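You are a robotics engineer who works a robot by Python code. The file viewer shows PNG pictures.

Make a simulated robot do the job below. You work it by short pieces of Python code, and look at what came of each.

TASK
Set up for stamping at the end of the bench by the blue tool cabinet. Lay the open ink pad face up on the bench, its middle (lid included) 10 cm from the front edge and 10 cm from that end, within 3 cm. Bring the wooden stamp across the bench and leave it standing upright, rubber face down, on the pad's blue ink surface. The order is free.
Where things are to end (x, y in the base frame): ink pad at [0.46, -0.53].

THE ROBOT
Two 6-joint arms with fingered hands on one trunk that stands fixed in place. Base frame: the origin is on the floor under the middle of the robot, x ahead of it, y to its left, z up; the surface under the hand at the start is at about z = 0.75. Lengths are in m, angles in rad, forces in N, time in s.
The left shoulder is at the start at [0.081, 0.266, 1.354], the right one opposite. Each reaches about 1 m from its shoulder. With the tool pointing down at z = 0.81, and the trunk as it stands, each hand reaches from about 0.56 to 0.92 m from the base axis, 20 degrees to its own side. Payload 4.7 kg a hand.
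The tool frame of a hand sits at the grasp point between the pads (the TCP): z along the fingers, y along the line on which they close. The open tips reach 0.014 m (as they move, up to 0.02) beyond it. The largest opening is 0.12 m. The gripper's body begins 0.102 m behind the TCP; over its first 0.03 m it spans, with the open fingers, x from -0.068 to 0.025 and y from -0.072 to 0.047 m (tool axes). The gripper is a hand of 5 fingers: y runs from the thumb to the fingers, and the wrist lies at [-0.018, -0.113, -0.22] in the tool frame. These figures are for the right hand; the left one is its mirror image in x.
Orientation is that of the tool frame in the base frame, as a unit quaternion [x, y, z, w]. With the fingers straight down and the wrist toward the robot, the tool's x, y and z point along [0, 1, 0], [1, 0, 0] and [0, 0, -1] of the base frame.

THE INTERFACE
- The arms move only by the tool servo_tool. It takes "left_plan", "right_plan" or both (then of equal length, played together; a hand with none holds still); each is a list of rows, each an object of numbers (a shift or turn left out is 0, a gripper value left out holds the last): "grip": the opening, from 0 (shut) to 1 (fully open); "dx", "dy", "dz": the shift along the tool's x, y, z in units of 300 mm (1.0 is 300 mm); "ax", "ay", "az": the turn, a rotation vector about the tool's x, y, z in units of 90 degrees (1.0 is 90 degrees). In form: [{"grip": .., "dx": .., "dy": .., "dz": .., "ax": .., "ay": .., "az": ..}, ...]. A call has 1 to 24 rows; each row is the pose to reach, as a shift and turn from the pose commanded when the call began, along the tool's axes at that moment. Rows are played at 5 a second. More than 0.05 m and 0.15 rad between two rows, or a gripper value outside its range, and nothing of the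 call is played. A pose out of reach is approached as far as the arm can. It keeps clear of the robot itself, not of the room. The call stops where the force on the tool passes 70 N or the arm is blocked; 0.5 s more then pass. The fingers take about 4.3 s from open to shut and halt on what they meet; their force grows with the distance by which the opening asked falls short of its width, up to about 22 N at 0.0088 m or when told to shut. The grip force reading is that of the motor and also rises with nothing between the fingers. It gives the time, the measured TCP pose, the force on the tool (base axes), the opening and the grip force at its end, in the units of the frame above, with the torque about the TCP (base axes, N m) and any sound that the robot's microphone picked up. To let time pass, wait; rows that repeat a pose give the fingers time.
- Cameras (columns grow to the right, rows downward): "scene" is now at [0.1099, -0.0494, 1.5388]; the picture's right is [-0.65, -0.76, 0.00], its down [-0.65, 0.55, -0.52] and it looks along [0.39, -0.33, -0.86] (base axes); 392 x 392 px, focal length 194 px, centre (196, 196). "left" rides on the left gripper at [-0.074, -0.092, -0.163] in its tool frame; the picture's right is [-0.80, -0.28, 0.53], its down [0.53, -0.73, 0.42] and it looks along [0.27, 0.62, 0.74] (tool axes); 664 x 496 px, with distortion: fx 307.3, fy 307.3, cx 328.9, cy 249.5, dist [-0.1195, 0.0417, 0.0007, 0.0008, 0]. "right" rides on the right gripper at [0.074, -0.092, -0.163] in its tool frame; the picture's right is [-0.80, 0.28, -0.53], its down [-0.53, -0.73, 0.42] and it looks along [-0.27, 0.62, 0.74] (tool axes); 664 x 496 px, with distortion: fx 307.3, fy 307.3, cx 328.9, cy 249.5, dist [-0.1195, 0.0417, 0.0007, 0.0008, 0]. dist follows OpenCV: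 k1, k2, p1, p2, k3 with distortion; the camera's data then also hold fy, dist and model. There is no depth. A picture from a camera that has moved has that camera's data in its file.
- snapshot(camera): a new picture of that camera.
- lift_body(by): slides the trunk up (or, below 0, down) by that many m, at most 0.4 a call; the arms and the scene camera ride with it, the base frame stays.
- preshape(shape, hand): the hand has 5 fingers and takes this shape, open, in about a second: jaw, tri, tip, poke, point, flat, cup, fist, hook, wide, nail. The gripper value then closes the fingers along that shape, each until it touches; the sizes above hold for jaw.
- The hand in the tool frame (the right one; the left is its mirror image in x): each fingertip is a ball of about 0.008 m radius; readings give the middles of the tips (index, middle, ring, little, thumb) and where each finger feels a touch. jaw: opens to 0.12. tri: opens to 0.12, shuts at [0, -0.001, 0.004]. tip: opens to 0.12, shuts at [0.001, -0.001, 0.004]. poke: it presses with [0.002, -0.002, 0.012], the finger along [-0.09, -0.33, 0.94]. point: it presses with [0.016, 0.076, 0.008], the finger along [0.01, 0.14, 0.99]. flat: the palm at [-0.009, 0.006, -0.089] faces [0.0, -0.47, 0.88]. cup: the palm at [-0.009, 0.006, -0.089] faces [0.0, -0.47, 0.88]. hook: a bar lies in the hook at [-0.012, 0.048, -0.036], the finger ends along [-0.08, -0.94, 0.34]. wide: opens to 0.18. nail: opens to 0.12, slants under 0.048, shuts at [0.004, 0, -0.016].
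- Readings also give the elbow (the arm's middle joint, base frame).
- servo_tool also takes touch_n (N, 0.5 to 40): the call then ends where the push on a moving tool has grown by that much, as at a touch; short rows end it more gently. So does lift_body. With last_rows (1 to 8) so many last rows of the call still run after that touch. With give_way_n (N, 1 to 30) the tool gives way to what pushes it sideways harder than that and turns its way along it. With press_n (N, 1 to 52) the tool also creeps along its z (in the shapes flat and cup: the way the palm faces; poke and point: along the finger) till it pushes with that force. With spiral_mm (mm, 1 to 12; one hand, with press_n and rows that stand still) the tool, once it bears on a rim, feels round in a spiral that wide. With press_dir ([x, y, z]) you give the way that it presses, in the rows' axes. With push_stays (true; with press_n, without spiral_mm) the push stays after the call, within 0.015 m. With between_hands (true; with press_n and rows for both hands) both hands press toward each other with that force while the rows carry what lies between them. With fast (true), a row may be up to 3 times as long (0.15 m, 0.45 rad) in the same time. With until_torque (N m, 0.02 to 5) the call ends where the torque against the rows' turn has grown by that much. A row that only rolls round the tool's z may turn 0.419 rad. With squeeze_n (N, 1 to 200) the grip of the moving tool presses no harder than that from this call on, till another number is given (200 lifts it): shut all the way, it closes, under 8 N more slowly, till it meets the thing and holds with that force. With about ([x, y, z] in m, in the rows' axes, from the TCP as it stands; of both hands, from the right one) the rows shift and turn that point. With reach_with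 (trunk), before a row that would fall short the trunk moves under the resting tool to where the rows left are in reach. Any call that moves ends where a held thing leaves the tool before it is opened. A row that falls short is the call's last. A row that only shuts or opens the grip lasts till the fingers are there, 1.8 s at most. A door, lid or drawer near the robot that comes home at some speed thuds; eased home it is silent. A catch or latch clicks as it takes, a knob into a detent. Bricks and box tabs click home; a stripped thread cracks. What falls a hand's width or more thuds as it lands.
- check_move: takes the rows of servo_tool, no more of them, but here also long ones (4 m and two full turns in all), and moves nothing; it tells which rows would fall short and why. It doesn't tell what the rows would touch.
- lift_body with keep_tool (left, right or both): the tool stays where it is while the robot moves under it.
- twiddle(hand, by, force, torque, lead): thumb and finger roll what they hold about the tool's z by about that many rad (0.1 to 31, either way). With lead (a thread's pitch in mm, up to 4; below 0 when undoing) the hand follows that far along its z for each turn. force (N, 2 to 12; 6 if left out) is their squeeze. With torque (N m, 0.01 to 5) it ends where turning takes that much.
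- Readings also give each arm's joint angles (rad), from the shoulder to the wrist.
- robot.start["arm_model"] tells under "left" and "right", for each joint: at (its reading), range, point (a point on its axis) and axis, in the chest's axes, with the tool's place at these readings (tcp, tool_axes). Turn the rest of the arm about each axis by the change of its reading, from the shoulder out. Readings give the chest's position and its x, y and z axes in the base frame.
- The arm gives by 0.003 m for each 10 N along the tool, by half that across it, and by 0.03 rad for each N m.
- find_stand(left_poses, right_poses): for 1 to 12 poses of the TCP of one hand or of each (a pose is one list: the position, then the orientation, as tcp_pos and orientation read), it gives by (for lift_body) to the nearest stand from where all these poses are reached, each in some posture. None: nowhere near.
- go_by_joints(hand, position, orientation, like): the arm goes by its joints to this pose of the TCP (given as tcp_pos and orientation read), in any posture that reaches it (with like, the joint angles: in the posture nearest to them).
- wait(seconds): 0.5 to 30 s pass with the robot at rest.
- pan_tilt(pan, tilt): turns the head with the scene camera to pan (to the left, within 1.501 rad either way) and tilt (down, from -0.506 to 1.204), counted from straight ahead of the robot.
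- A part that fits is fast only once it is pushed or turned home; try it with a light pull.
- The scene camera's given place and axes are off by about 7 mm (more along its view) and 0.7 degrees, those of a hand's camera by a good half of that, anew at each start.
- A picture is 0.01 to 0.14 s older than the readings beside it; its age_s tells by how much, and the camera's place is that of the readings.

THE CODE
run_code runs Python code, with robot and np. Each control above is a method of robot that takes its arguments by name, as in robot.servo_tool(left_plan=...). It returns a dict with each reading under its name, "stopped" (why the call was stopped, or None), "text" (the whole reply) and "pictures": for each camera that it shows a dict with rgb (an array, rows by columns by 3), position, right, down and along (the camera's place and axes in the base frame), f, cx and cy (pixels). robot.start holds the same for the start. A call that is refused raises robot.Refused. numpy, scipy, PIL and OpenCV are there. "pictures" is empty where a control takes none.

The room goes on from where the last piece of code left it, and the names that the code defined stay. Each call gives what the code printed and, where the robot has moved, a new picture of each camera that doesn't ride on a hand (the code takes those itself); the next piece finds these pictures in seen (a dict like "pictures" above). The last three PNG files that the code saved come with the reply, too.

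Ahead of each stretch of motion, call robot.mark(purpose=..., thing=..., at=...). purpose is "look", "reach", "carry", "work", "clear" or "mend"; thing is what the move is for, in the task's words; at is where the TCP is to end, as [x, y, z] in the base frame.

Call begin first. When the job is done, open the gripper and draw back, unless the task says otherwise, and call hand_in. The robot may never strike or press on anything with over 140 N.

Request:
begin()

```text
The code runs in /workdir/runs/start0.
time: 0.0
left_tcp_pos: [0.7291, 0.2638, 0.9364]
left_orientation: [0.707, 0.707, -0.001, -0.001]
left_contact_force: [0.1, -0.7, -0.1]
left_torque: [0.03, 0.0, 0.0]
left_finger_gap: 0.1197
left_grasp_force: 0.1
left_shape: jaw
left_fingertips: [[-0.0069, 0.0683, 0.0037], [0.0134, 0.0674, 0.0056], [0.0334, 0.0698, 0.0001], [0.0511, 0.0676, -0.0226], [0.0008, -0.0694, 0.0032]]
left_joint angles: [0.532, 0.209, 0.0, 1.641, 0.148, -1.506, 0.162]
left_elbow: [0.327, 0.3309, 1.0082]
right_tcp_pos: [0.4057, -0.567, 0.9988]
right_orientation: [0.707, 0.707, 0.0, -0.002]
right_contact_force: [0.0, -0.6, -0.5]
right_torque: [-0.03, 0.02, 0.02]
right_finger_gap: 0.1196
right_grasp_force: 0.0
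right_shape: jaw
right_fingertips: [[0.0077, 0.0682, 0.0031], [-0.0137, 0.0677, 0.0054], [-0.0334, 0.0697, 0.0003], [-0.0509, 0.0668, -0.0216], [-0.0003, -0.0696, 0.0032]]
right_joint angles: [-0.628, 1.707, 0.0, 2.178, 0.663, -0.503, 1.052]
right_elbow: [0.043, -0.689, 1.4068]
trunk travel left (down, up): [-0.828, 0.112]
chest position: [0.0039, -0.0028, 1.35]
chest axes: [[1.0, 0.0002, -0.0031], [-0.0002, 1.0, 0.0016], [0.0031, -0.0016, 1.0]]
head pan, tilt: [-0.705, 1.025]
at 0 s; pictures: scene
```

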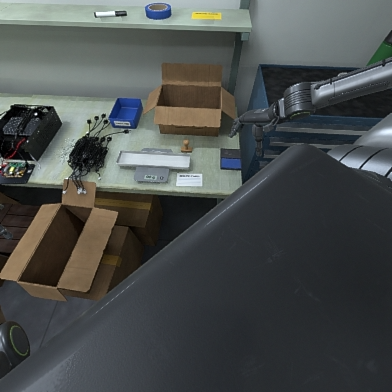

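```python
from PIL import Image
import cv2
print(robot.start.keys())
print(robot.start['arm_model'])
def save(p,name,scale=1,crop=None):
    im=Image.fromarray(np.asarray(p['rgb']).astype(np.uint8))
    if crop: im=im.crop(crop)
    im=im.resize((int(im.width*scale),int(im.height*scale)),Image.LANCZOS)
    im.save(name)
S=robot.start['pictures']['scene']
print({k:v for k,v in S.items() if k!='rgb'})
save(S,'scene.png',3)
r=robot.snapshot(camera='right'); R0=r['pictures']['right']; save(R0,'right.png',1.5)
print({k:v for k,v in R0.items() if k!='rgb'})
r=robot.snapshot(camera='left'); L0=r['pictures']['left']; save(L0,'left.png',1.5)
print({k:v for k,v in L0.items() if k!='rgb'})
print(r.keys())
```

```text
dict_keys(['stopped', 'text', 'time', 'left_tcp_pos', 'left_orientation', 'left_contact_force', 'left_torque', 'left_finger_gap', 'left_grasp_force', 'left_shape', 'left_fingertips', 'left_joint angles', 'left_elbow', 'right_tcp_pos', 'right_orientation', 'right_contact_force', 'right_torque', 'right_finger_gap', 'right_grasp_force', 'right_shape', 'right_fingertips', 'right_joint angles', 'right_elbow', 'trunk travel left (down, up)', 'chest position', 'chest axes', 'head pan, tilt', 'pictures', 'arm_model'])
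{'left': {'at': [0.5325, 0.20892, 0.0, 1.64131, 0.14853, -1.50692, 0.16301], 'range': [[-1.15192, 2.96706], [-0.40143, 2.56563], [0.0, 0.0], [0.03491, 2.51327], [-2.86234, 2.86234], [-2.00713, 2.00713], [-3.00197, 3.00197]], 'point': [[0.0658, 0.1935, 0.0002], [0.0772, 0.2681, 0.0031], [0.1423, 0.2893, -0.1052], [0.322, 0.3339, -0.342], [0.4262, 0.3221, -0.3112], [0.6084, 0.2865, -0.1901], [0.6418, 0.2864, -0.2338]], 'axis': [[0.0009, -0.9558, -0.294], [0.86, -0.1493, 0.4879], [0.0, 0.0, 0.0], [-0.0455, -0.9749, -0.218], [-0.8221, 0.1605, -0.5462], [-0.129, -0.987, -0.0959], [-0.6058, 0.0018, 0.7956]], 'slides': [False, False, False, False, False, False, False], 'tcp': [0.723, 0.2682, -0.4098], 'tool_axes': [[-0.0002, 1.0, -0.0025], [1.0, 0.0002, 0.005], [0.005, -0.0025, -1.0]]}, 'right': {'at': [-0.62902, 1.70641, 0.0, 2.17904, 0.66305, -0.50196, 1.05296], 'range': [[-1.15192, 2.96706], [-0.40143, 2.56563], [0.0, 0.0], [0.03491, 2.51327], [-2.86234, 2.86234], [-2.00713, 2.00713], [-3.00197, 3.00197]], 'point': [[0.0658, -0.1891, 0.0008], [0.0527, -0.2634, 0.005], [0.0403, -0.3891, 0.0263], [0.0376, -0.688, 0.058], [0.1252, -0.6738, -0.0058], [0.2849, -0.5813, -0.1286], [0.3182, -0.5813, -0.1724]], 'axis': [[-0.0009, -0.9549, 0.2971], [-0.8104, 0.1748, 0.5593], [0.0, 0.0, 0.0], [0.5779, 0.0808, 0.8121], [0.7203, 0.4173, -0.5541], [0.6916, -0.4935, 0.5274], [0.6057, -0.0014, -0.7957]], 'slides': [False, False, False, False, False, False, False], 'tcp': [0.3994, -0.5638, -0.3484], 'tool_axes': [[-0.0004, 1.0, -0.0021], [1.0, 0.0004, 0.0049], [0.0049, -0.0021, -1.0]]}}
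{'position': array([ 0.1099, -0.0494,  1.5388]), 'right': array([-0.6475, -0.7621,  0.0008]), 'down': array([-0.6528,  0.5541, -0.5165]), 'along': array([ 0.3932, -0.3349, -0.8563]), 'f': 193.8, 'cx': 196.0, 'cy': 196.0, 'age_s': 0.045}
{'position': array([ 0.3156, -0.4942,  1.1612]), 'right': array([ 0.2797, -0.8055,  0.5224]), 'down': array([-0.7338, -0.5303, -0.4248]), 'along': array([ 0.6192, -0.2645, -0.7393]), 'f': 307.3, 'cx': 328.9, 'cy': 249.5, 'fy': 307.3, 'dist': array([-0.1195,  0.0417,  0.0007,  0.0008,  0.    ]), 'model': 'radial', 'age_s': 0.031}
{'position': array([0.6375, 0.1924, 1.1006]), 'right': array([-0.2803, -0.8026, -0.5266]), 'down': array([-0.7335,  0.5329, -0.4217]), 'along': array([ 0.6191,  0.268 , -0.7381]), 'f': 307.3, 'cx': 328.9, 'cy': 249.5, 'fy': 307.3, 'dist': array([-0.1195,  0.0417,  0.0007,  0.0008,  0.    ]), 'model': 'radial', 'age_s': 0.019}
dict_keys(['stopped', 'text', 'taken', 'pictures'])
at 0 s; pictures: scene.png, right.png, left.png
```

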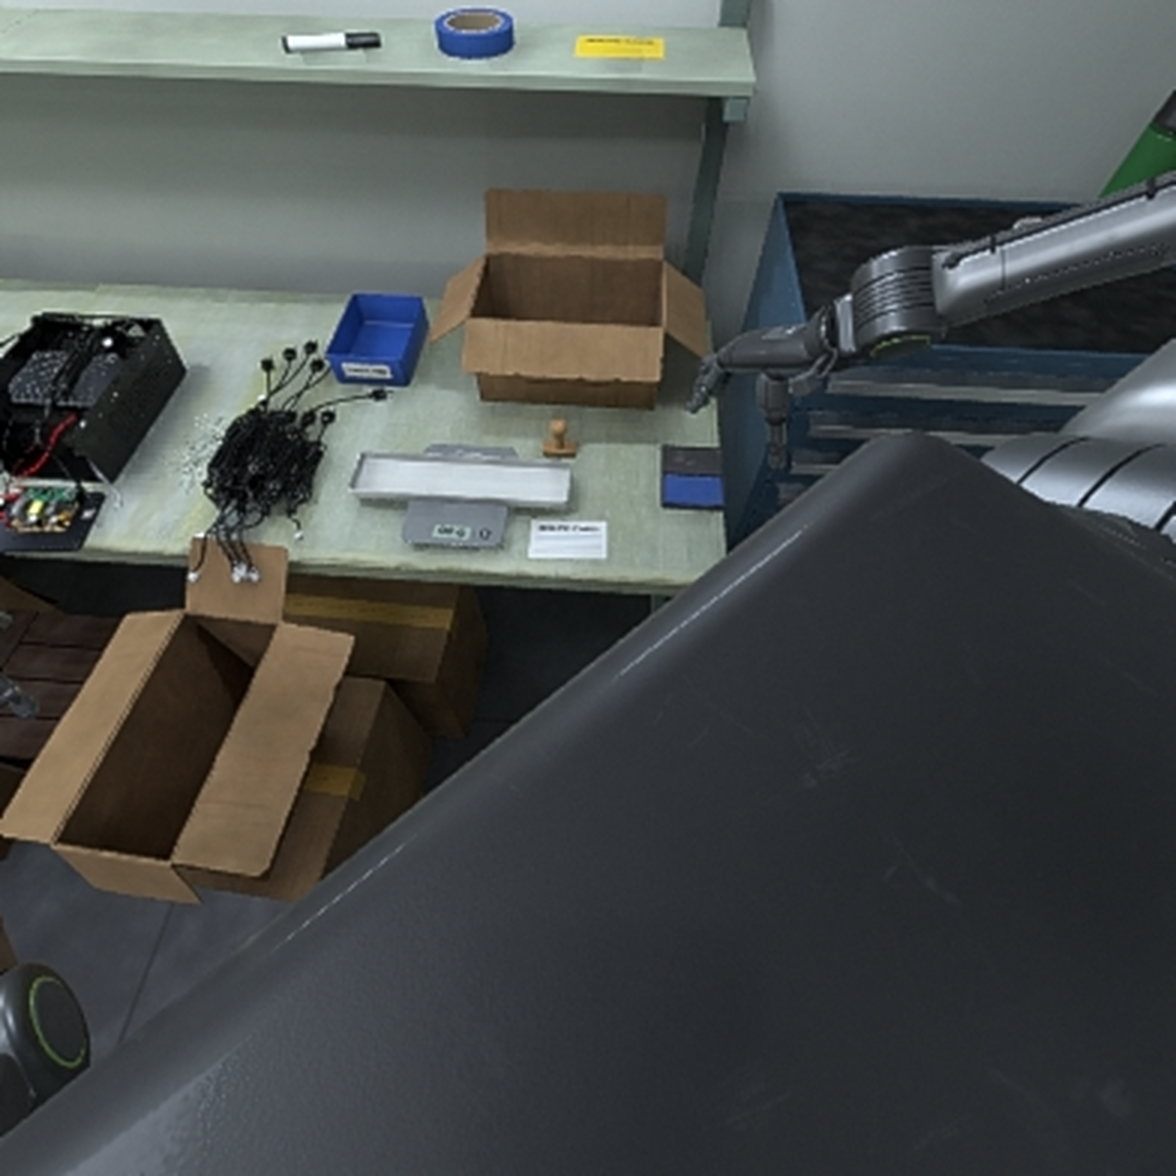

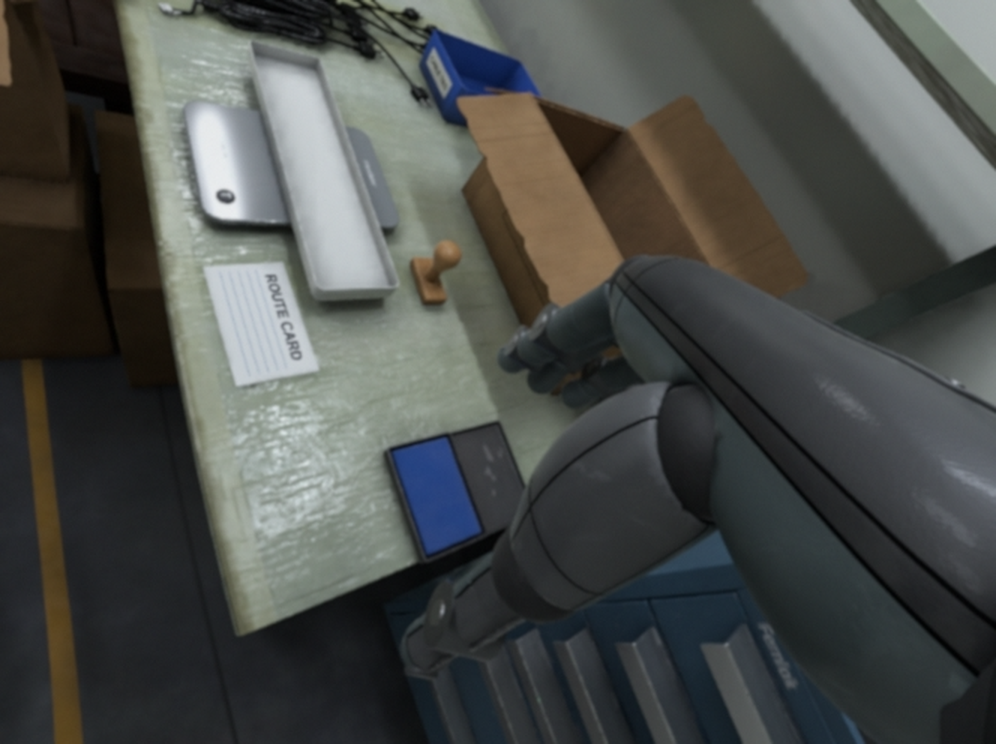

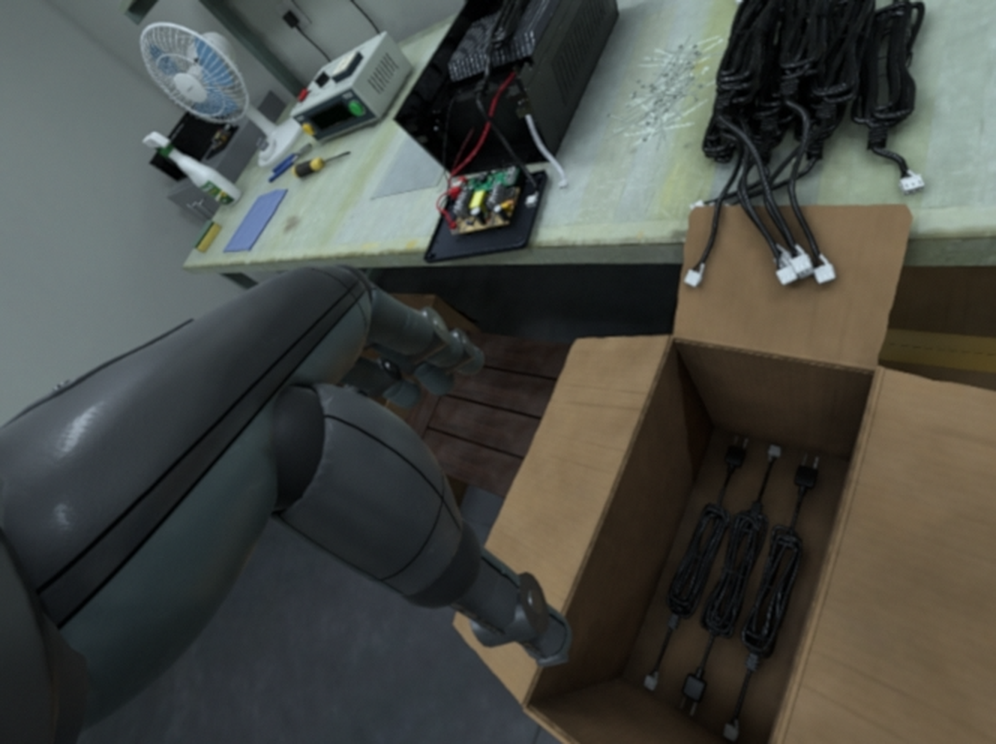

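```python
save(R0,'a.png',6,(230,255,390,400))
save(R0,'b.png',8,(250,135,340,225))
save(S,'c.png',10,(165,125,265,205))
```

```text
at 0 s; pictures: a.png, b.png, c.png
```

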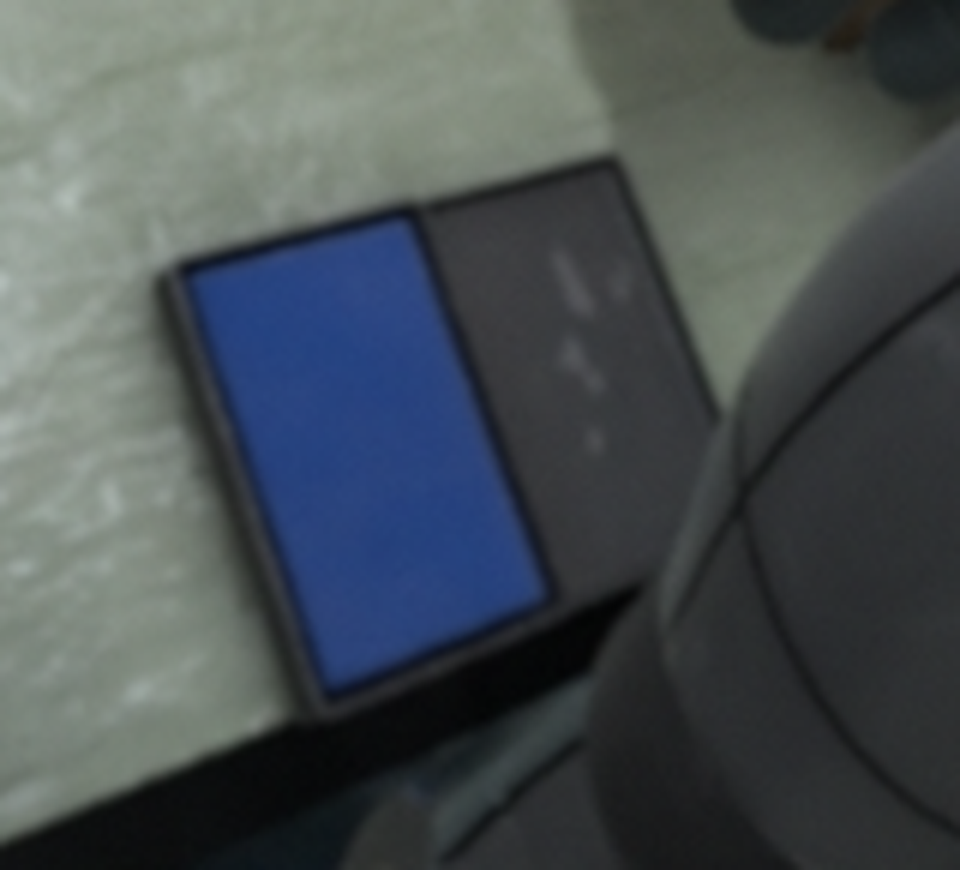

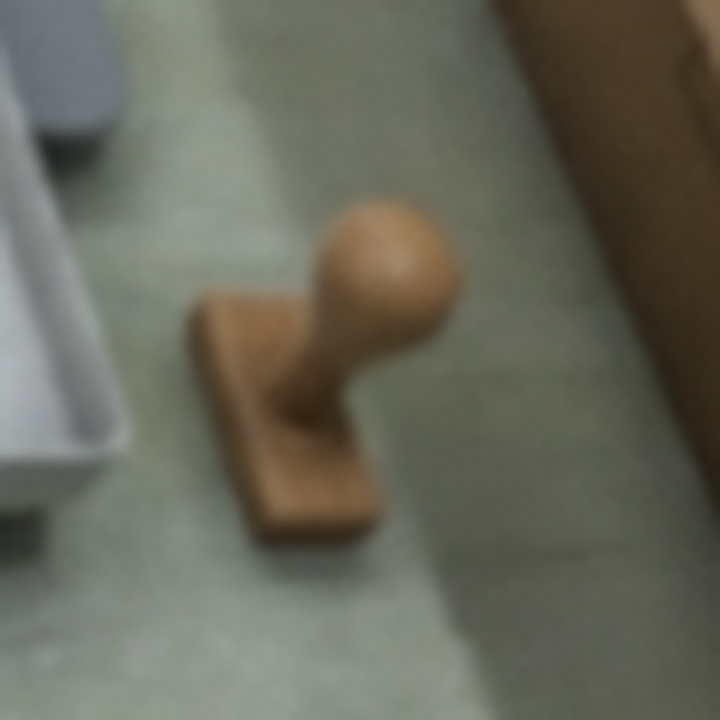

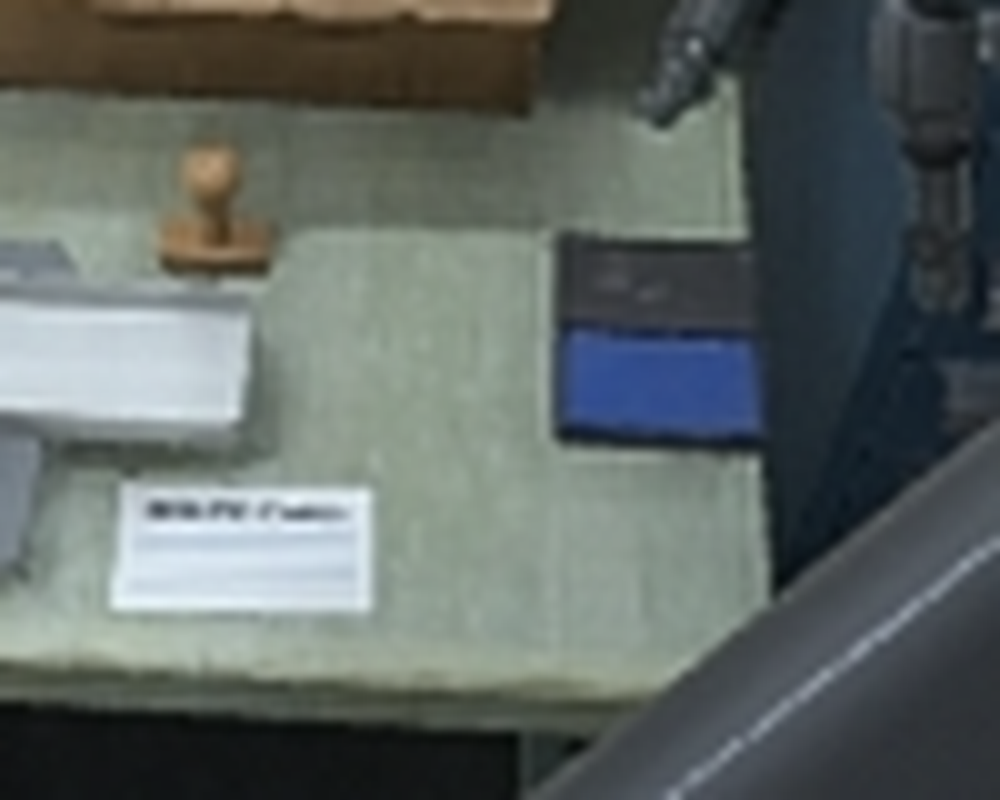

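```python
np.set_printoptions(precision=4,suppress=True)
def ray(p,u,v):
    if 'dist' in p:
        K=np.array([[p['f'],0,p['cx']],[0,p.get('fy',p['f']),p['cy']],[0,0,1]])
        x,y=cv2.undistortPointsIter(np.array([[[u,v]]],float),K,np.array(p['dist'],float),None,None,(3,50,1e-9))[0,0]
    else:
        x,y=(u-p['cx'])/p['f'],(v-p['cy'])/p['f']
    d=np.array(p['right'])*x+np.array(p['down'])*y+np.array(p['along'])
    return np.array(p['position']),d/np.linalg.norm(d)
def onz(p,u,v,z):
    o,d=ray(p,u,v); return o+d*(z-o[2])/d[2]
def tri(*obs):
    A=np.zeros((3,3));b=np.zeros(3);rs=[]
    for p,u,v in obs:
        o,d=ray(p,u,v);M=np.eye(3)-np.outer(d,d);A+=M;b+=M@o;rs.append((o,M))
    X=np.linalg.solve(A,b)
    return X,[round(float(np.linalg.norm(M@(X-o))),4) for o,M in rs]
def proj(p,X):
    X=np.atleast_2d(X)-np.array(p['position'])
    c=np.stack([X@np.array(p['right']),X@np.array(p['down']),X@np.array(p['along'])],1)
    if 'dist' in p:
        K=np.array([[p['f'],0,p['cx']],[0,p.get('fy',p['f']),p['cy']],[0,0,1]])
        return cv2.projectPoints(c,np.zeros(3),np.zeros(3),K,np.array(p['dist'],float))[0][:,0]
    return np.stack([c[:,0]/c[:,2]*p['f']+p['cx'],c[:,1]/c[:,2]*p['f']+p['cy']],1)
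a=lambda x,y:(R0,230+x/6,255+y/6)
b=lambda x,y:(R0,250+x/8,135+y/8)
c=lambda x,y:(S,165+x/10,125+y/10)
for n,o1,o2 in [('blueFL',a(187,275),c(567,425)),('blueBL',a(408,217),c(567,332)),('blueBR',a(550,592),c(755,339)),('blueFR',a(330,695),c(762,432)),('lidBL',a(617,155),c(557,233)),('knob',b(388,275),c(212,172)),
  ('cardFL',(R0,205/1.5,266/1.5),c(111,609)),('cardBL',(R0,283/1.5,262/1.5),c(121,482)),('cardBR',(R0,319/1.5,370/1.5),c(372,488)),('cardFR',(R0,236/1.5,386/1.5),c(372,613))]:
    X,e=tri(o1,o2);print(n,X,e, onz(*o1,0.75),onz(*o2,0.75))
for uv in [(238,635),(120,0),(180,370),(415,565)]:
    print(uv,onz(R0,uv[0]/1.5,uv[1]/1.5,0.75))
```

```text
blueFL [ 0.5125 -0.5715  0.7504] [0.0045, 0.0045] [ 0.5078 -0.5717  0.75  ] [ 0.5177 -0.5725  0.75  ]
blueBL [ 0.5622 -0.6204  0.7436] [0.0045, 0.0045] [ 0.5533 -0.6178  0.75  ] [ 0.5637 -0.6175  0.75  ]
blueBR [ 0.485  -0.6864  0.7559] [0.0064, 0.0064] [ 0.4807 -0.6899  0.75  ] [ 0.4948 -0.691   0.75  ]
blueFR [ 0.4358 -0.6373  0.7644] [0.0067, 0.0067] [ 0.4334 -0.6445  0.75  ] [ 0.4486 -0.6467  0.75  ]
lidBL [ 0.6306 -0.6816  0.7239] [0.0052, 0.0052] [ 0.6059 -0.6685  0.75  ] [ 0.6199 -0.6644  0.75  ]
knob [ 0.7427 -0.5188  0.7933] [0.0017, 0.0017] [ 0.7902 -0.521   0.75  ] [ 0.7817 -0.5475  0.75  ]
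cardFL [ 0.5821 -0.3233  0.7418] [0.0019, 0.0019] [ 0.5747 -0.327   0.75  ] [ 0.5794 -0.3209  0.75  ]
cardBL [ 0.6409 -0.375   0.7409] [0.0031, 0.0031] [ 0.6301 -0.3777  0.75  ] [ 0.6385 -0.3724  0.75  ]
cardBR [ 0.5527 -0.4713  0.7414] [0.0041, 0.0041] [ 0.5433 -0.4719  0.75  ] [ 0.5525 -0.4677  0.75  ]
cardFR [ 0.4928 -0.419   0.745 ] [0.0039, 0.0039] [ 0.4865 -0.4206  0.75  ] [ 0.4948 -0.417   0.75  ]
(238, 635) [ 0.3188 -0.528   0.75  ]
(120, 0) [ 0.826  -0.0338  0.75  ]
(180, 370) [ 0.4735 -0.3762  0.75  ]
(415, 565) [ 0.4214 -0.6362  0.75  ]
at 0 s; pictures: none, as the robot has not moved
```

```python
def saveg(p,name,scale,crop,g=0.6):
    im=(255*(np.asarray(p['rgb'])/255.)**g).astype(np.uint8)
    save({'rgb':im},name,scale,crop)
saveg(S,'a.png',6,(220,40,392,200))
saveg(R0,'b.png',3,(230,320,600,496))
saveg(S,'c.png',8,(130,50,260,170))
```

```text
at 0 s; pictures: a.png, b.png, c.png
```

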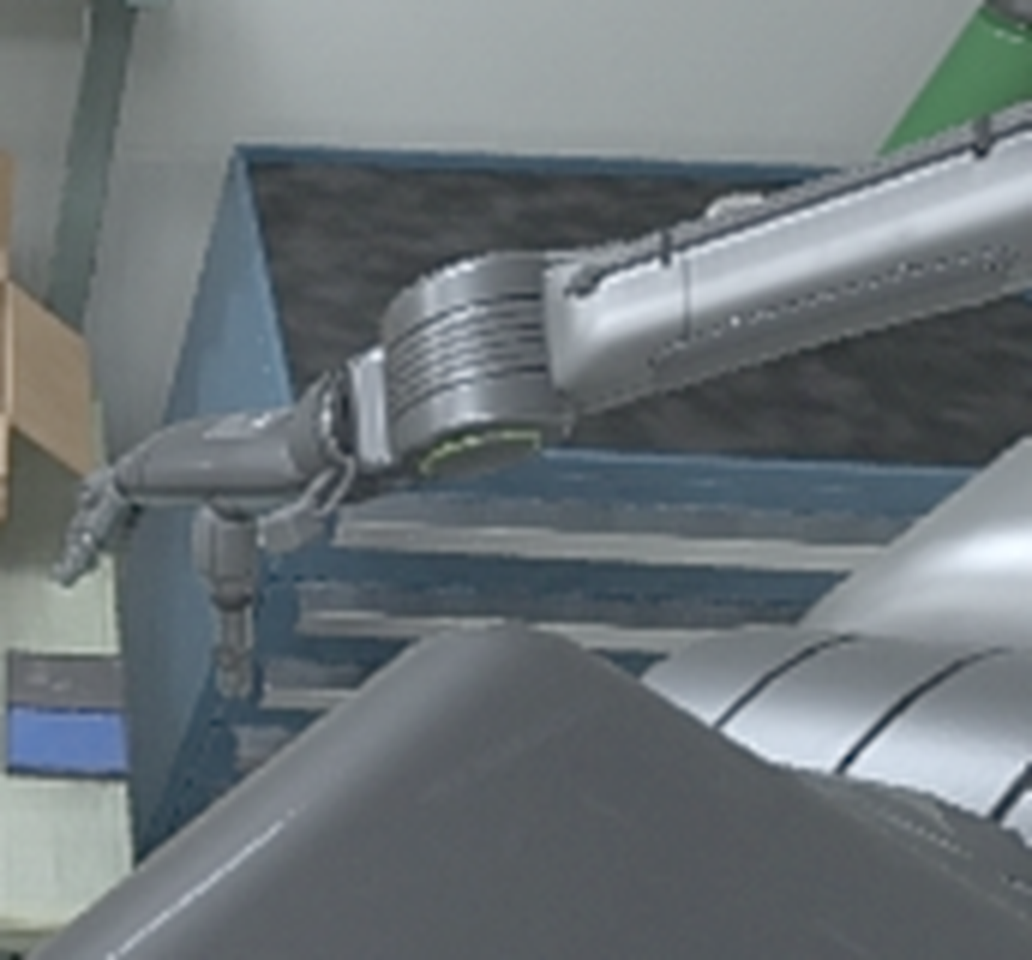

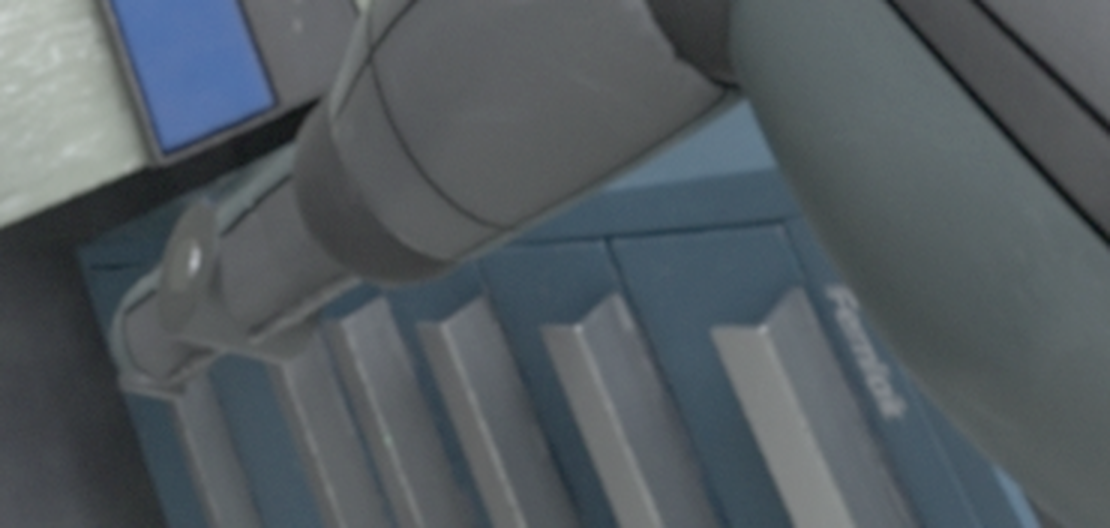

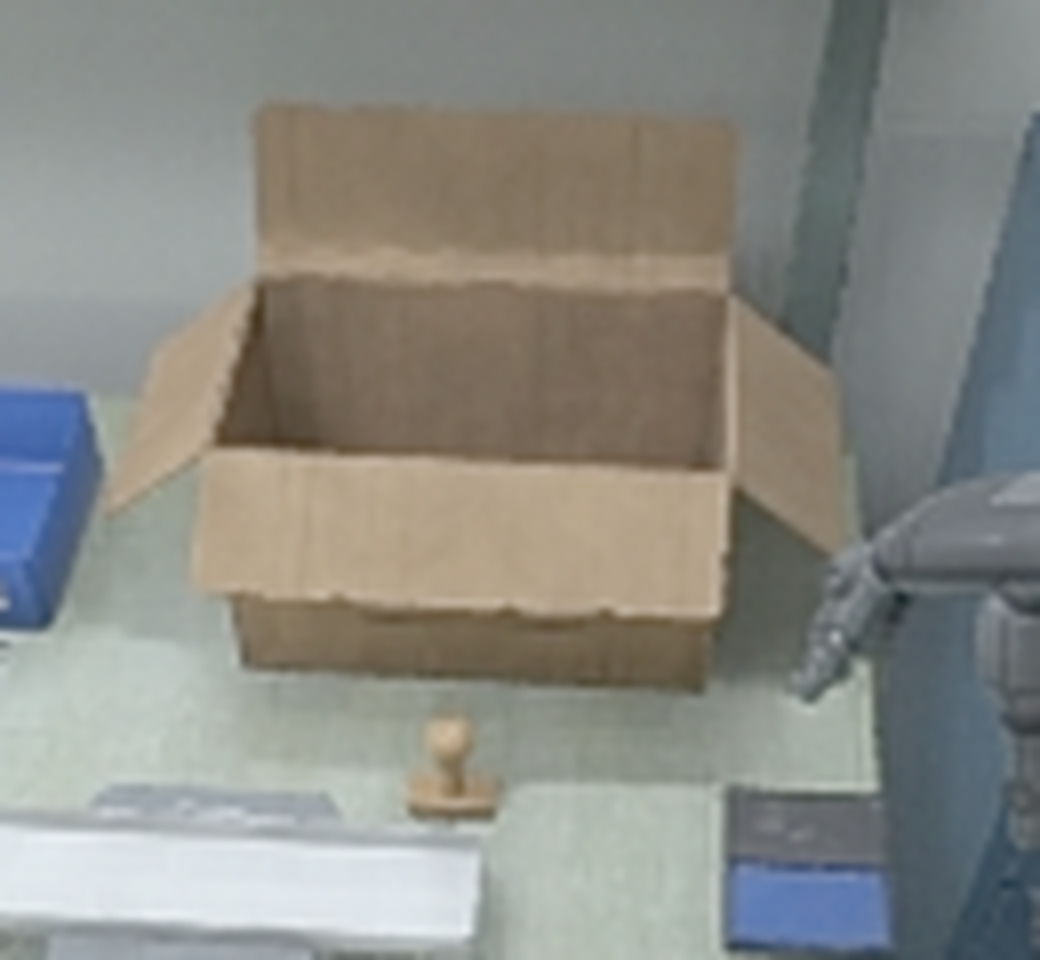

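```python
C0=np.array([0.319,-0.528,0.0]); U=np.array([0.716,0.698,0]);U/=np.linalg.norm(U); W=np.array([U[1],-U[0],0]); Z=np.array([0,0,1.])
def toB(X): X=np.array(X)-C0; return np.array([X@U,X@W,X[2]])
def frB(u,w,z): return C0+u*U+w*W+z*Z
a=lambda x,y:(S,220+x/6,40+y/6)
b=lambda x,y:(R0,230+x/3,320+y/3)
c=lambda x,y:(S,130+x/8,50+y/8)
rr=lambda x,y:(R0,x/1.5,y/1.5)
ss=lambda x,y:(S,x/3,y/3)
for n,o1,o2 in [('handle1',a(340,520),b(763,328)),('handle1b',a(332,542),b(712,328)),('handle2',a(303,615),b(578,328)),
 ('flapFL',c(190,590),rr(459,99)),('flapBL',c(210,450),rr(533,94)),('boxbotL',c(243,665),rr(463,190)),('backflapL',c(260,105),rr(692,97)),('backflapR',c(738,122),rr(808,277)),
 ('trayBR',ss(571,463),rr(398,287)),('trayFR',ss(568,502),rr(314,292)),('trayFL',ss(351,490),rr(251,42))]:
    X,e=tri(o1,o2);print(n,X,e,toB(X))
print('cab foot',toB(onz(*b(80,250),0.0)),toB(onz(*b(80,250),0.1)))
print('knob',toB([0.7427,-0.5188,0.7933]))
print('tcp',toB(robot.start['right_tcp_pos']), 'shoulder',toB([0.081,-0.266,1.354]))
for z in (1.1,1.15,1.2,1.25): print('shelf corner',toB(onz(*ss(755,80),z)),toB(onz(*ss(747,28),z)))
```

```text
handle1 [ 0.3781 -0.6923  1.0265] [0.0047, 0.0047] [-0.0724  0.1589  1.0265]
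handle1b [ 0.3704 -0.6725  1.027 ] [0.0028, 0.0028] [-0.064   0.1394  1.027 ]
handle2 [ 0.3925 -0.737   0.9164] [0.0047, 0.0047] [-0.0932  0.2009  0.9164]
flapFL [ 0.8836 -0.4234  0.8812] [0.0025, 0.0025] [0.4773 0.3192 0.8812]
flapBL [ 0.9496 -0.492   0.9167] [0.0036, 0.0036] [0.4767 0.4144 0.9167]
boxbotL [ 0.9608 -0.4897  0.7297] [0.0004, 0.0004] [0.4863 0.4206 0.7297]
backflapL [ 1.1458 -0.6891  0.9987] [0.0083, 0.0083] [0.4796 0.6925 0.9987]
backflapR [ 0.9099 -0.9269  0.9965] [0.0061, 0.0061] [0.1447 0.6981 0.9965]
trayBR [ 0.6752 -0.4921  0.7717] [0.0028, 0.0028] [0.2801 0.2229 0.7717]
trayFR [ 0.602  -0.4273  0.7808] [0.0046, 0.0046] [0.273  0.1254 0.7808]
trayFL [ 0.8686 -0.1662  0.7811] [0.0024, 0.0024] [0.6461 0.1246 0.7811]
cab foot [-0.104   0.3633  0.    ] [-0.0932  0.3297  0.1   ]
knob [0.3098 0.2892 0.7933]
tcp [0.0349 0.0884 0.9988] shoulder [ 0.0125 -0.3537  1.354 ]
shelf corner [0.0025 0.9055 1.1   ] [0.0047 1.1767 1.1   ]
shelf corner [0.0232 0.7466 1.15  ] [0.0252 0.987  1.15  ]
shelf corner [0.044  0.5877 1.2   ] [0.0456 0.7972 1.2   ]
shelf corner [0.0647 0.4289 1.25  ] [0.0661 0.6074 1.25  ]
at 0 s; pictures: none, as the robot has not moved
```

```python
def onw(p,u,v,w):
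    o,d=ray(p,u,v); t=(w-(o-C0)@W)/(d@W); return toB(o+d*t)
for w in (0.2,0.25,0.3,0.33,0.36):
    print('w',w)
    print(' R handles',[onw(*b(*q),w)[[0,2]].round(3).tolist() for q in [(763,328),(578,328),(443,325),(343,322)]])
    print(' S handles',[onw(*a(*q),w)[[0,2]].round(3).tolist() for q in [(340,520),(303,615),(266,690),(240,760)]])
    print(' R edge',[onw(*b(*q),w)[[0,2]].round(3).tolist() for q in [(775,170),(610,192),(80,250)]], 'top',onw(*b(1020,490),w)[[0,2]])
    print(' S edge',[onw(*a(*q),w)[[0,2]].round(3).tolist() for q in [(205,700),(160,830)]],'top',onw(*a(600,452),w)[[0,2]],onw(*a(950,468),w)[[0,2]])
```

```text
w 0.2
 R handles [[-0.096, 0.99], [-0.096, 0.921], [-0.095, 0.853], [-0.095, 0.785]]
 S handles [[-0.087, 1.0], [-0.09, 0.913], [-0.087, 0.832], [-0.09, 0.744]]
 R edge [[-0.054, 1.014], [-0.053, 0.958], [-0.052, 0.486]] top [-0.1322  1.0364]
 S edge [[-0.042, 0.816], [-0.045, 0.635]] top [-0.2275  1.0638] [-0.4394  1.0671]
w 0.25
 R handles [[-0.122, 0.952], [-0.122, 0.869], [-0.121, 0.785], [-0.12, 0.702]]
 S handles [[-0.106, 0.961], [-0.11, 0.868], [-0.106, 0.781], [-0.11, 0.687]]
 R edge [[-0.071, 0.981], [-0.07, 0.913], [-0.068, 0.337]] top [-0.166   1.0089]
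 S edge [[-0.058, 0.763], [-0.061, 0.569]] top [-0.2575  1.0293] [-0.4847  1.0328]
w 0.3
 R handles [[-0.148, 0.914], [-0.147, 0.816], [-0.147, 0.717], [-0.146, 0.618]]
 S handles [[-0.126, 0.922], [-0.13, 0.823], [-0.126, 0.729], [-0.13, 0.629]]
 R edge [[-0.087, 0.949], [-0.086, 0.868], [-0.084, 0.188]] top [-0.1999  0.9814]
 S edge [[-0.074, 0.711], [-0.078, 0.504]] top [-0.2874  0.9948] [-0.53    0.9986]
w 0.33
 R handles [[-0.163, 0.891], [-0.163, 0.784], [-0.162, 0.676], [-0.161, 0.569]]
 S handles [[-0.138, 0.899], [-0.141, 0.795], [-0.138, 0.699], [-0.142, 0.594]]
 R edge [[-0.097, 0.929], [-0.096, 0.841], [-0.093, 0.099]] top [-0.2202  0.9649]
 S edge [[-0.084, 0.679], [-0.088, 0.464]] top [-0.3053  0.9741] [-0.5572  0.978 ]
w 0.36
 R handles [[-0.179, 0.868], [-0.178, 0.752], [-0.177, 0.635], [-0.177, 0.519]]
 S handles [[-0.15, 0.875], [-0.153, 0.768], [-0.149, 0.668], [-0.154, 0.56]]
 R edge [[-0.107, 0.91], [-0.106, 0.814], [-0.103, 0.01]] top [-0.2405  0.9483]
 S edge [[-0.094, 0.648], [-0.098, 0.425]] top [-0.3232  0.9535] [-0.5844  0.9575]
at 0 s; pictures: none, as the robot has not moved
```

```python
from scipy.spatial.transform import Rotation as Rot, Slerp
from scipy.optimize import least_squares
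AM=robot.start['arm_model']['right']
q0=np.array(AM['at']); PT=np.array(AM['point']); AX=np.array(AM['axis']); RG=np.array(AM['range'])
chest=np.array(robot.start['chest position']); CA=np.array(robot.start['chest axes']).T
idx=[0,1,3,4,5,6]
def fk(q,dz=0):
    R=np.eye(3);t=np.zeros(3);pts=[]
    for i in range(7):
        pts.append(R@PT[i]+t)
        if i==2: continue
        Ri=Rot.from_rotvec(AX[i]/np.linalg.norm(AX[i])*(q[i]-q0[i])).as_matrix()
        t=t+R@(PT[i]-Ri@PT[i]);R=R@Ri
    c=chest+[0,0,dz]
    return CA@(R@np.array(AM['tcp'])+t)+c, CA@R@np.array(AM['tool_axes']).T, np.array(pts)@CA.T+c
def ik(p,R,qs,dz=0):
    def f(x):
        q=np.zeros(7);q[idx]=x;P,Q,_=fk(q,dz)
        return np.r_[P-p,0.3*Rot.from_matrix(Q@R.T).as_rotvec()]
    s=least_squares(f,np.clip(np.array(qs)[idx],RG[idx,0]+1e-3,RG[idx,1]-1e-3),bounds=(RG[idx,0],RG[idx,1]))
    q=np.zeros(7);q[idx]=s.x;return q,np.linalg.norm(s.fun)
def ori(phi,tw=0,tu=0):
    # y = +w turned by phi (deg) toward +u; then fingers tilted toward +w by tw and toward +u by tu
    ph=np.radians(phi); y=np.cos(ph)*W+np.sin(ph)*U; z=-Z; x=np.cross(y,z)
    R=np.stack([x,y,z],1)
    rv=np.cross(-Z,W)*np.radians(tw)+np.cross(-Z,U)*np.radians(tu)
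    return Rot.from_rotvec(rv).as_matrix()@R
def follow(p0,R0_,p1,R1,q,n=12,dz=0):
    sl=Slerp([0,1],Rot.from_matrix([R0_,R1]));em=0
    for s in np.linspace(0,1,n+1)[1:]:
        q,e=ik(p0+(p1-p0)*s,sl(s).as_matrix(),q,dz);em=max(em,e)
    return q,em
P0,Q0,_=fk(q0);print(P0)
for phi in (90,45,0,-45,-90):
    q,e=follow(P0,Q0,frB(0.054,0.21,0.76),ori(phi),q0)
    q2,e2=follow(frB(0.054,0.21,0.76),ori(phi),frB(0.1,0.08,0.76),ori(phi),q)
    print('pad',phi,q.round(2),round(e,4),q2.round(2),round(e2,4),'elbow',toB(fk(q)[2][3]),'wrist',toB(fk(q)[2][5]))
for phi,tw,tu in [(90,45,0),(0,30,0),(-45,25,0),(-45,25,20),(-60,20,20),(-90,15,0),(-90,15,20)]:
    q,e=follow(P0,Q0,frB(0.31,0.289,0.80),ori(phi,tw,tu),q0)
    q2,e2=follow(frB(0.31,0.289,0.80),ori(phi,tw,tu),frB(0.1,0.065,0.82),ori(phi,tw,tu),q)
    print('stamp',phi,tw,tu,q.round(2),round(e,4),q2.round(2),round(e2,4),'elbow',toB(fk(q)[2][3]),'wrist',toB(fk(q)[2][5]))
for z in (0.9,0.95,1.0,1.05): print(z,toB(onz(*a(240,148),z)),toB(onz(*a(600,452),z)),toB(onz(*a(292,400),z)))
print(toB(onz(*ss(300,292),0.745)),toB(onz(*ss(712,322),0.745)))
```

```text
[ 0.4023 -0.566   0.9995]
pad 90 [ 0.15  0.86  0.    0.98  1.54 -1.14 -1.4 ] 0.0 [-0.11  0.78  0.    1.54  1.32 -1.04 -1.01] 0.0 elbow [-0.1559 -0.0694  1.0791] wrist [-0.0595  0.2278  0.9803]
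pad 45 [-0.05  0.83  0.    1.37  0.98 -0.75 -0.22] 0.0 [-0.23  0.68  0.    1.79  0.6  -0.88  0.11] 0.0 elbow [-0.2076 -0.1268  1.0603] wrist [-0.0389  0.1424  0.9803]
pad 0 [-0.03  0.7   0.    1.54  0.2  -1.08  0.91] 0.0 [-0.17  0.47  0.    1.88 -0.03 -1.28  0.94] 0.0 elbow [-0.1747 -0.1507  1.0224] wrist [0.0361 0.0966 0.9803]
pad -45 [ 0.14  0.58  0.    1.43 -0.07 -1.57  1.54] 0.0 [ 0.    0.35  0.    1.77 -0.3  -1.77  1.52] 0.0 elbow [-0.0918 -0.1306  1.0014] wrist [0.1215 0.1172 0.9803]
pad -90 [ 0.37  0.57  0.    1.09  0.02 -1.89  2.15] 0.0 [ 0.17  0.38  0.    1.46 -0.12 -2.01  2.23] 0.0368 elbow [-0.0151 -0.0757  1.0284] wrist [0.1674 0.1922 0.9804]
stamp 90 45 0 [ 0.32  0.48  0.    1.21  0.61 -0.59 -1.2 ] 0.0 [-0.41  0.61  0.    2.02  0.41 -0.59 -0.82] 0.0 elbow [-0.0083 -0.1076  1.003 ] wrist [0.1965 0.1459 0.9683]
stamp 0 30 0 [ 0.36  0.28  0.    1.17 -0.79 -0.85  1.25] 0.0 [-0.34  0.23  0.    2.02 -0.73 -0.94  1.09] 0.0 elbow [ 0.0667 -0.1529  0.9788] wrist [0.2921 0.0806 0.9341]
stamp -45 25 0 [ 0.59  0.24  0.    0.89 -0.75 -1.32  1.9 ] 0.0 [-0.15  0.15  0.    1.97 -0.8  -1.53  1.6 ] 0.0 elbow [ 0.1507 -0.1157  1.025 ] wrist [0.3775 0.1118 0.9605]
stamp -45 25 20 [ 0.44  0.31  0.    1.15 -0.48 -1.17  1.94] 0.0 [-0.26  0.3   0.    2.07 -0.46 -1.36  1.84] 0.0 elbow [ 0.0805 -0.1263  0.9968] wrist [0.3074 0.1086 0.9708]
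stamp -60 20 20 [ 0.53  0.34  0.    1.06 -0.3  -1.35  2.06] 0.0 [-0.17  0.36  0.    2.07 -0.28 -1.65  2.  ] 0.0 elbow [ 0.1012 -0.0968  1.0222] wrist [0.3244 0.142  0.9998]
stamp -90 15 0 [ 0.99  0.32  0.    0.17 -0.32 -1.44  2.48] 0.0179 [ 0.87  0.29  0.    0.03 -0.34 -1.64  2.57] 0.1909 elbow [ 0.2404 -0.039   1.1658] wrist [0.4094 0.1985 1.0161]
stamp -90 15 20 [ 0.73  0.4   0.    0.74 -0.01 -1.52  2.38] 0.0 [-0.03  0.5   0.    1.98  0.13 -2.    2.5 ] 0.0 elbow [ 0.1447 -0.0447  1.0865] wrist [0.3429 0.2108 1.0335]
0.9 [-0.1014  0.9289  0.9   ] [-0.3696  0.4375  0.9   ] [-0.1138  0.4855  0.9   ]
0.95 [-0.079  0.818  0.95 ] [-0.3262  0.365   0.95  ] [-0.0904  0.4093  0.95  ]
1.0 [-0.0567  0.707   1.    ] [-0.2829  0.2925  1.    ] [-0.0671  0.333   1.    ]
1.05 [-0.0343  0.596   1.05  ] [-0.2395  0.22    1.05  ] [-0.0438  0.2568  1.05  ]
[0.9625 0.7171 0.745 ] [0.0209 0.695  0.745 ]
at 0 s; pictures: none, as the robot has not moved
```

```python
last=robot.start
def pose(r=None):
    r=r or last
    return np.array(r['right_tcp_pos']),Rot.from_quat(r['right_orientation']).as_matrix()
def mkrows(poses,grips=None):
    p0,R0_=pose();rows=[]
    for i,(p,R) in enumerate(poses):
        d=R0_.T@(p-p0)/0.3; rv=Rot.from_matrix(R0_.T@R).as_rotvec()/(np.pi/2)
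        row=dict(dx=d[0],dy=d[1],dz=d[2],ax=rv[0],ay=rv[1],az=rv[2])
        if grips is not None and grips[i] is not None: row['grip']=grips[i]
        rows.append({k:float(v) for k,v in row.items()})
    return rows
from math import comb
def path(ctrl,R1,n,ease=0.7,rs=(0,1)):
    p0,R0_=pose();P=[p0]+[np.array(x) for x in ctrl];m=len(P)-1
    sl=Slerp([0,1],Rot.from_matrix([R0_,R1]));out=[]
    for t in np.linspace(0,1,n+1)[1:]:
        s=(1-ease)*t+ease*(3*t*t-2*t**3)
        out.append((sum(comb(m,k)*s**k*(1-s)**(m-k)*P[k] for k in range(m+1)),sl(float(np.clip((s-rs[0])/(rs[1]-rs[0]),0,1))).as_matrix()))
    return out
def show(r):
    p,R=pose(r)
    print('t',r['time'],'stopped',r['stopped'],'tcp',p,'B',toB(p),'F',r['right_contact_force'],'T',r['right_torque'],'gap',r['right_finger_gap'],'gf',r['right_grasp_force'])
    print(' tips tool',r['right_fingertips']); print(' tips B',[toB(p+R@np.array(t)).round(4).tolist() for t in r['right_fingertips']])
    print(' q',r['right_joint angles'],{k:v for k,v in r.items() if 'touch' in k or 'sound' in k or 'mean' in k})
def servo(rows,**kw):
    global last
    last=robot.servo_tool(right_plan=rows,**kw);show(last);return last
def snap(name='right.png',scale=1.5):
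    p=robot.snapshot(camera='right')['pictures']['right'];save(p,name,scale);return p
Rp=ori(90,4,1.5)
tgt=frB(0.054,0.205,0.825)
rows=mkrows(path([frB(0.05,0.19,0.93),tgt],Rp,9),[0.78]*9)
print(robot.check_move(right_plan=rows)['text'])
robot.mark(purpose='reach',thing='ink pad',at=frB(0.054,0.205,0.762).round(3).tolist())
last=robot.preshape(shape='wide',hand='right');show(last)
rows=mkrows(path([frB(0.05,0.19,0.93),tgt],Rp,9),[0.78]*9)
r=servo(rows,)
print(r['text'])
R1=snap()
```

```text
every row is in reach
right fingertips at the last pose, as now bent (base frame): [[0.543, -0.585, 0.824], [0.557, -0.599, 0.824], [0.571, -0.612, 0.831], [0.581, -0.626, 0.854], [0.45, -0.685, 0.822]]
t 0.9 stopped None tcp [ 0.4058 -0.5672  0.9985] B [0.0348 0.0887 0.9985] F [0.2, -0.2, 0.1] T [-0.01, 0.01, 0.04] gap 0.1791 gf 0.0
 tips tool [[0.0069, 0.0969, -0.0178], [-0.0131, 0.0977, -0.018], [-0.033, 0.0952, -0.0189], [-0.0535, 0.0896, -0.0418], [-0.0002, -0.0988, -0.0197]]
 tips B [[0.109, 0.1514, 1.016], [0.0956, 0.1663, 1.0162], [0.0799, 0.1788, 1.017], [0.0616, 0.1897, 1.0399], [-0.0361, 0.0199, 1.0185]]
 q [-0.625, 1.702, 0.0, 2.176, 0.674, -0.504, 1.04] {}
t 3.4 stopped None tcp [ 0.5004 -0.6376  0.8258] B [0.0534 0.2051 0.8258] F [0.2, 0.3, -0.1] T [0.0, 0.01, 0.0] gap 0.1389 gf 0.0
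 tips tool [[0.0066, 0.078, -0.0022], [-0.0132, 0.0788, -0.0017], [-0.0336, 0.0779, -0.0055], [-0.0505, 0.0758, -0.0273], [0.0, -0.0782, -0.0027]]
 tips B [[0.1313, 0.1981, 0.8297], [0.1321, 0.2179, 0.8306], [0.1312, 0.238, 0.8358], [0.1285, 0.2533, 0.8587], [-0.0249, 0.2052, 0.8263]]
 q [0.016, 0.974, 0.0, 1.281, 1.599, -1.058, -1.244] {}
time: 3.4
left_tcp_pos: [0.729, 0.2652, 0.937]
left_orientation: [0.707, 0.707, 0.0, -0.001]
left_contact_force: [-0.5, 0.1, 0.1]
left_torque: [0.04, -0.03, 0.02]
left_finger_gap: 0.1197
left_grasp_force: 0.0
left_shape: jaw
left_fingertips: [[-0.0069, 0.0683, 0.0037], [0.0134, 0.0674, 0.0056], [0.0334, 0.0698, 0.0001], [0.0511, 0.0676, -0.0226], [0.0008, -0.0694, 0.0032]]
left_joint angles: [0.532, 0.208, 0.0, 1.642, 0.147, -1.51, 0.162]
left_elbow: [0.3237, 0.3332, 1.0067]
right_tcp_pos: [0.5004, -0.6376, 0.8258]
right_orientation: [0.387, 0.921, -0.001, 0.038]
right_contact_force: [0.2, 0.3, -0.1]
right_torque: [0.0, 0.01, 0.0]
right_finger_gap: 0.1389
right_grasp_force: 0.0
right_shape: wide
right_fingertips: [[0.0066, 0.078, -0.0022], [-0.0132, 0.0788, -0.0017], [-0.0336, 0.0779, -0.0055], [-0.0505, 0.0758, -0.0273], [0.0, -0.0782, -0.0027]]
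right_joint angles: [0.016, 0.974, 0.0, 1.281, 1.599, -1.058, -1.244]
right_elbow: [0.1078, -0.6192, 1.1099]
right joints allow a turn about the tool's z of: [2.967, -1.571]
trunk travel left (down, up): [-0.828, 0.112]
chest position: [0.0044, -0.0028, 1.35]
chest axes: [[1.0, 0.0001, -0.0034], [-0.0001, 1.0, 0.0016], [0.0034, -0.0016, 1.0]]
head pan, tilt: [-0.705, 1.025]
at 3 s; pictures: scene, right.png
```

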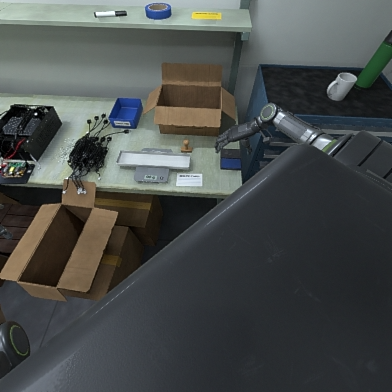

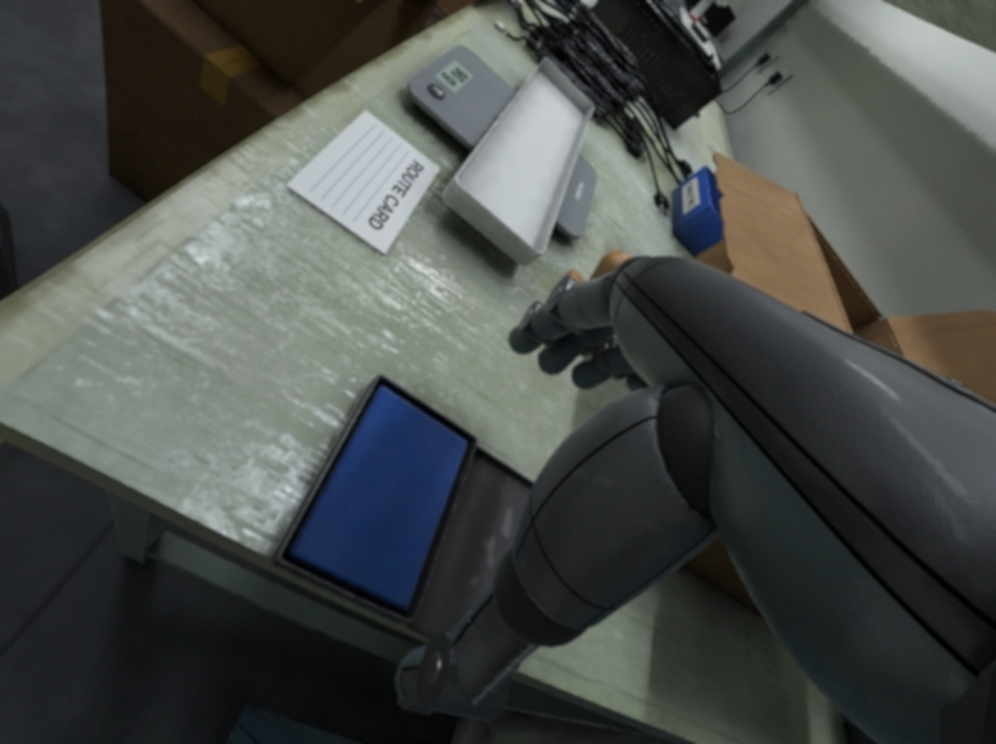

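```python
saveg(R1,'a.png',5.5,(170,240,370,440),0.7)
saveg(R1,'b.png',4,(180,20,440,200),0.8)
saveg(R1,'c.png',4,(380,80,664,300),0.8)
```

```text
at 3 s; pictures: a.png, b.png, c.png
```

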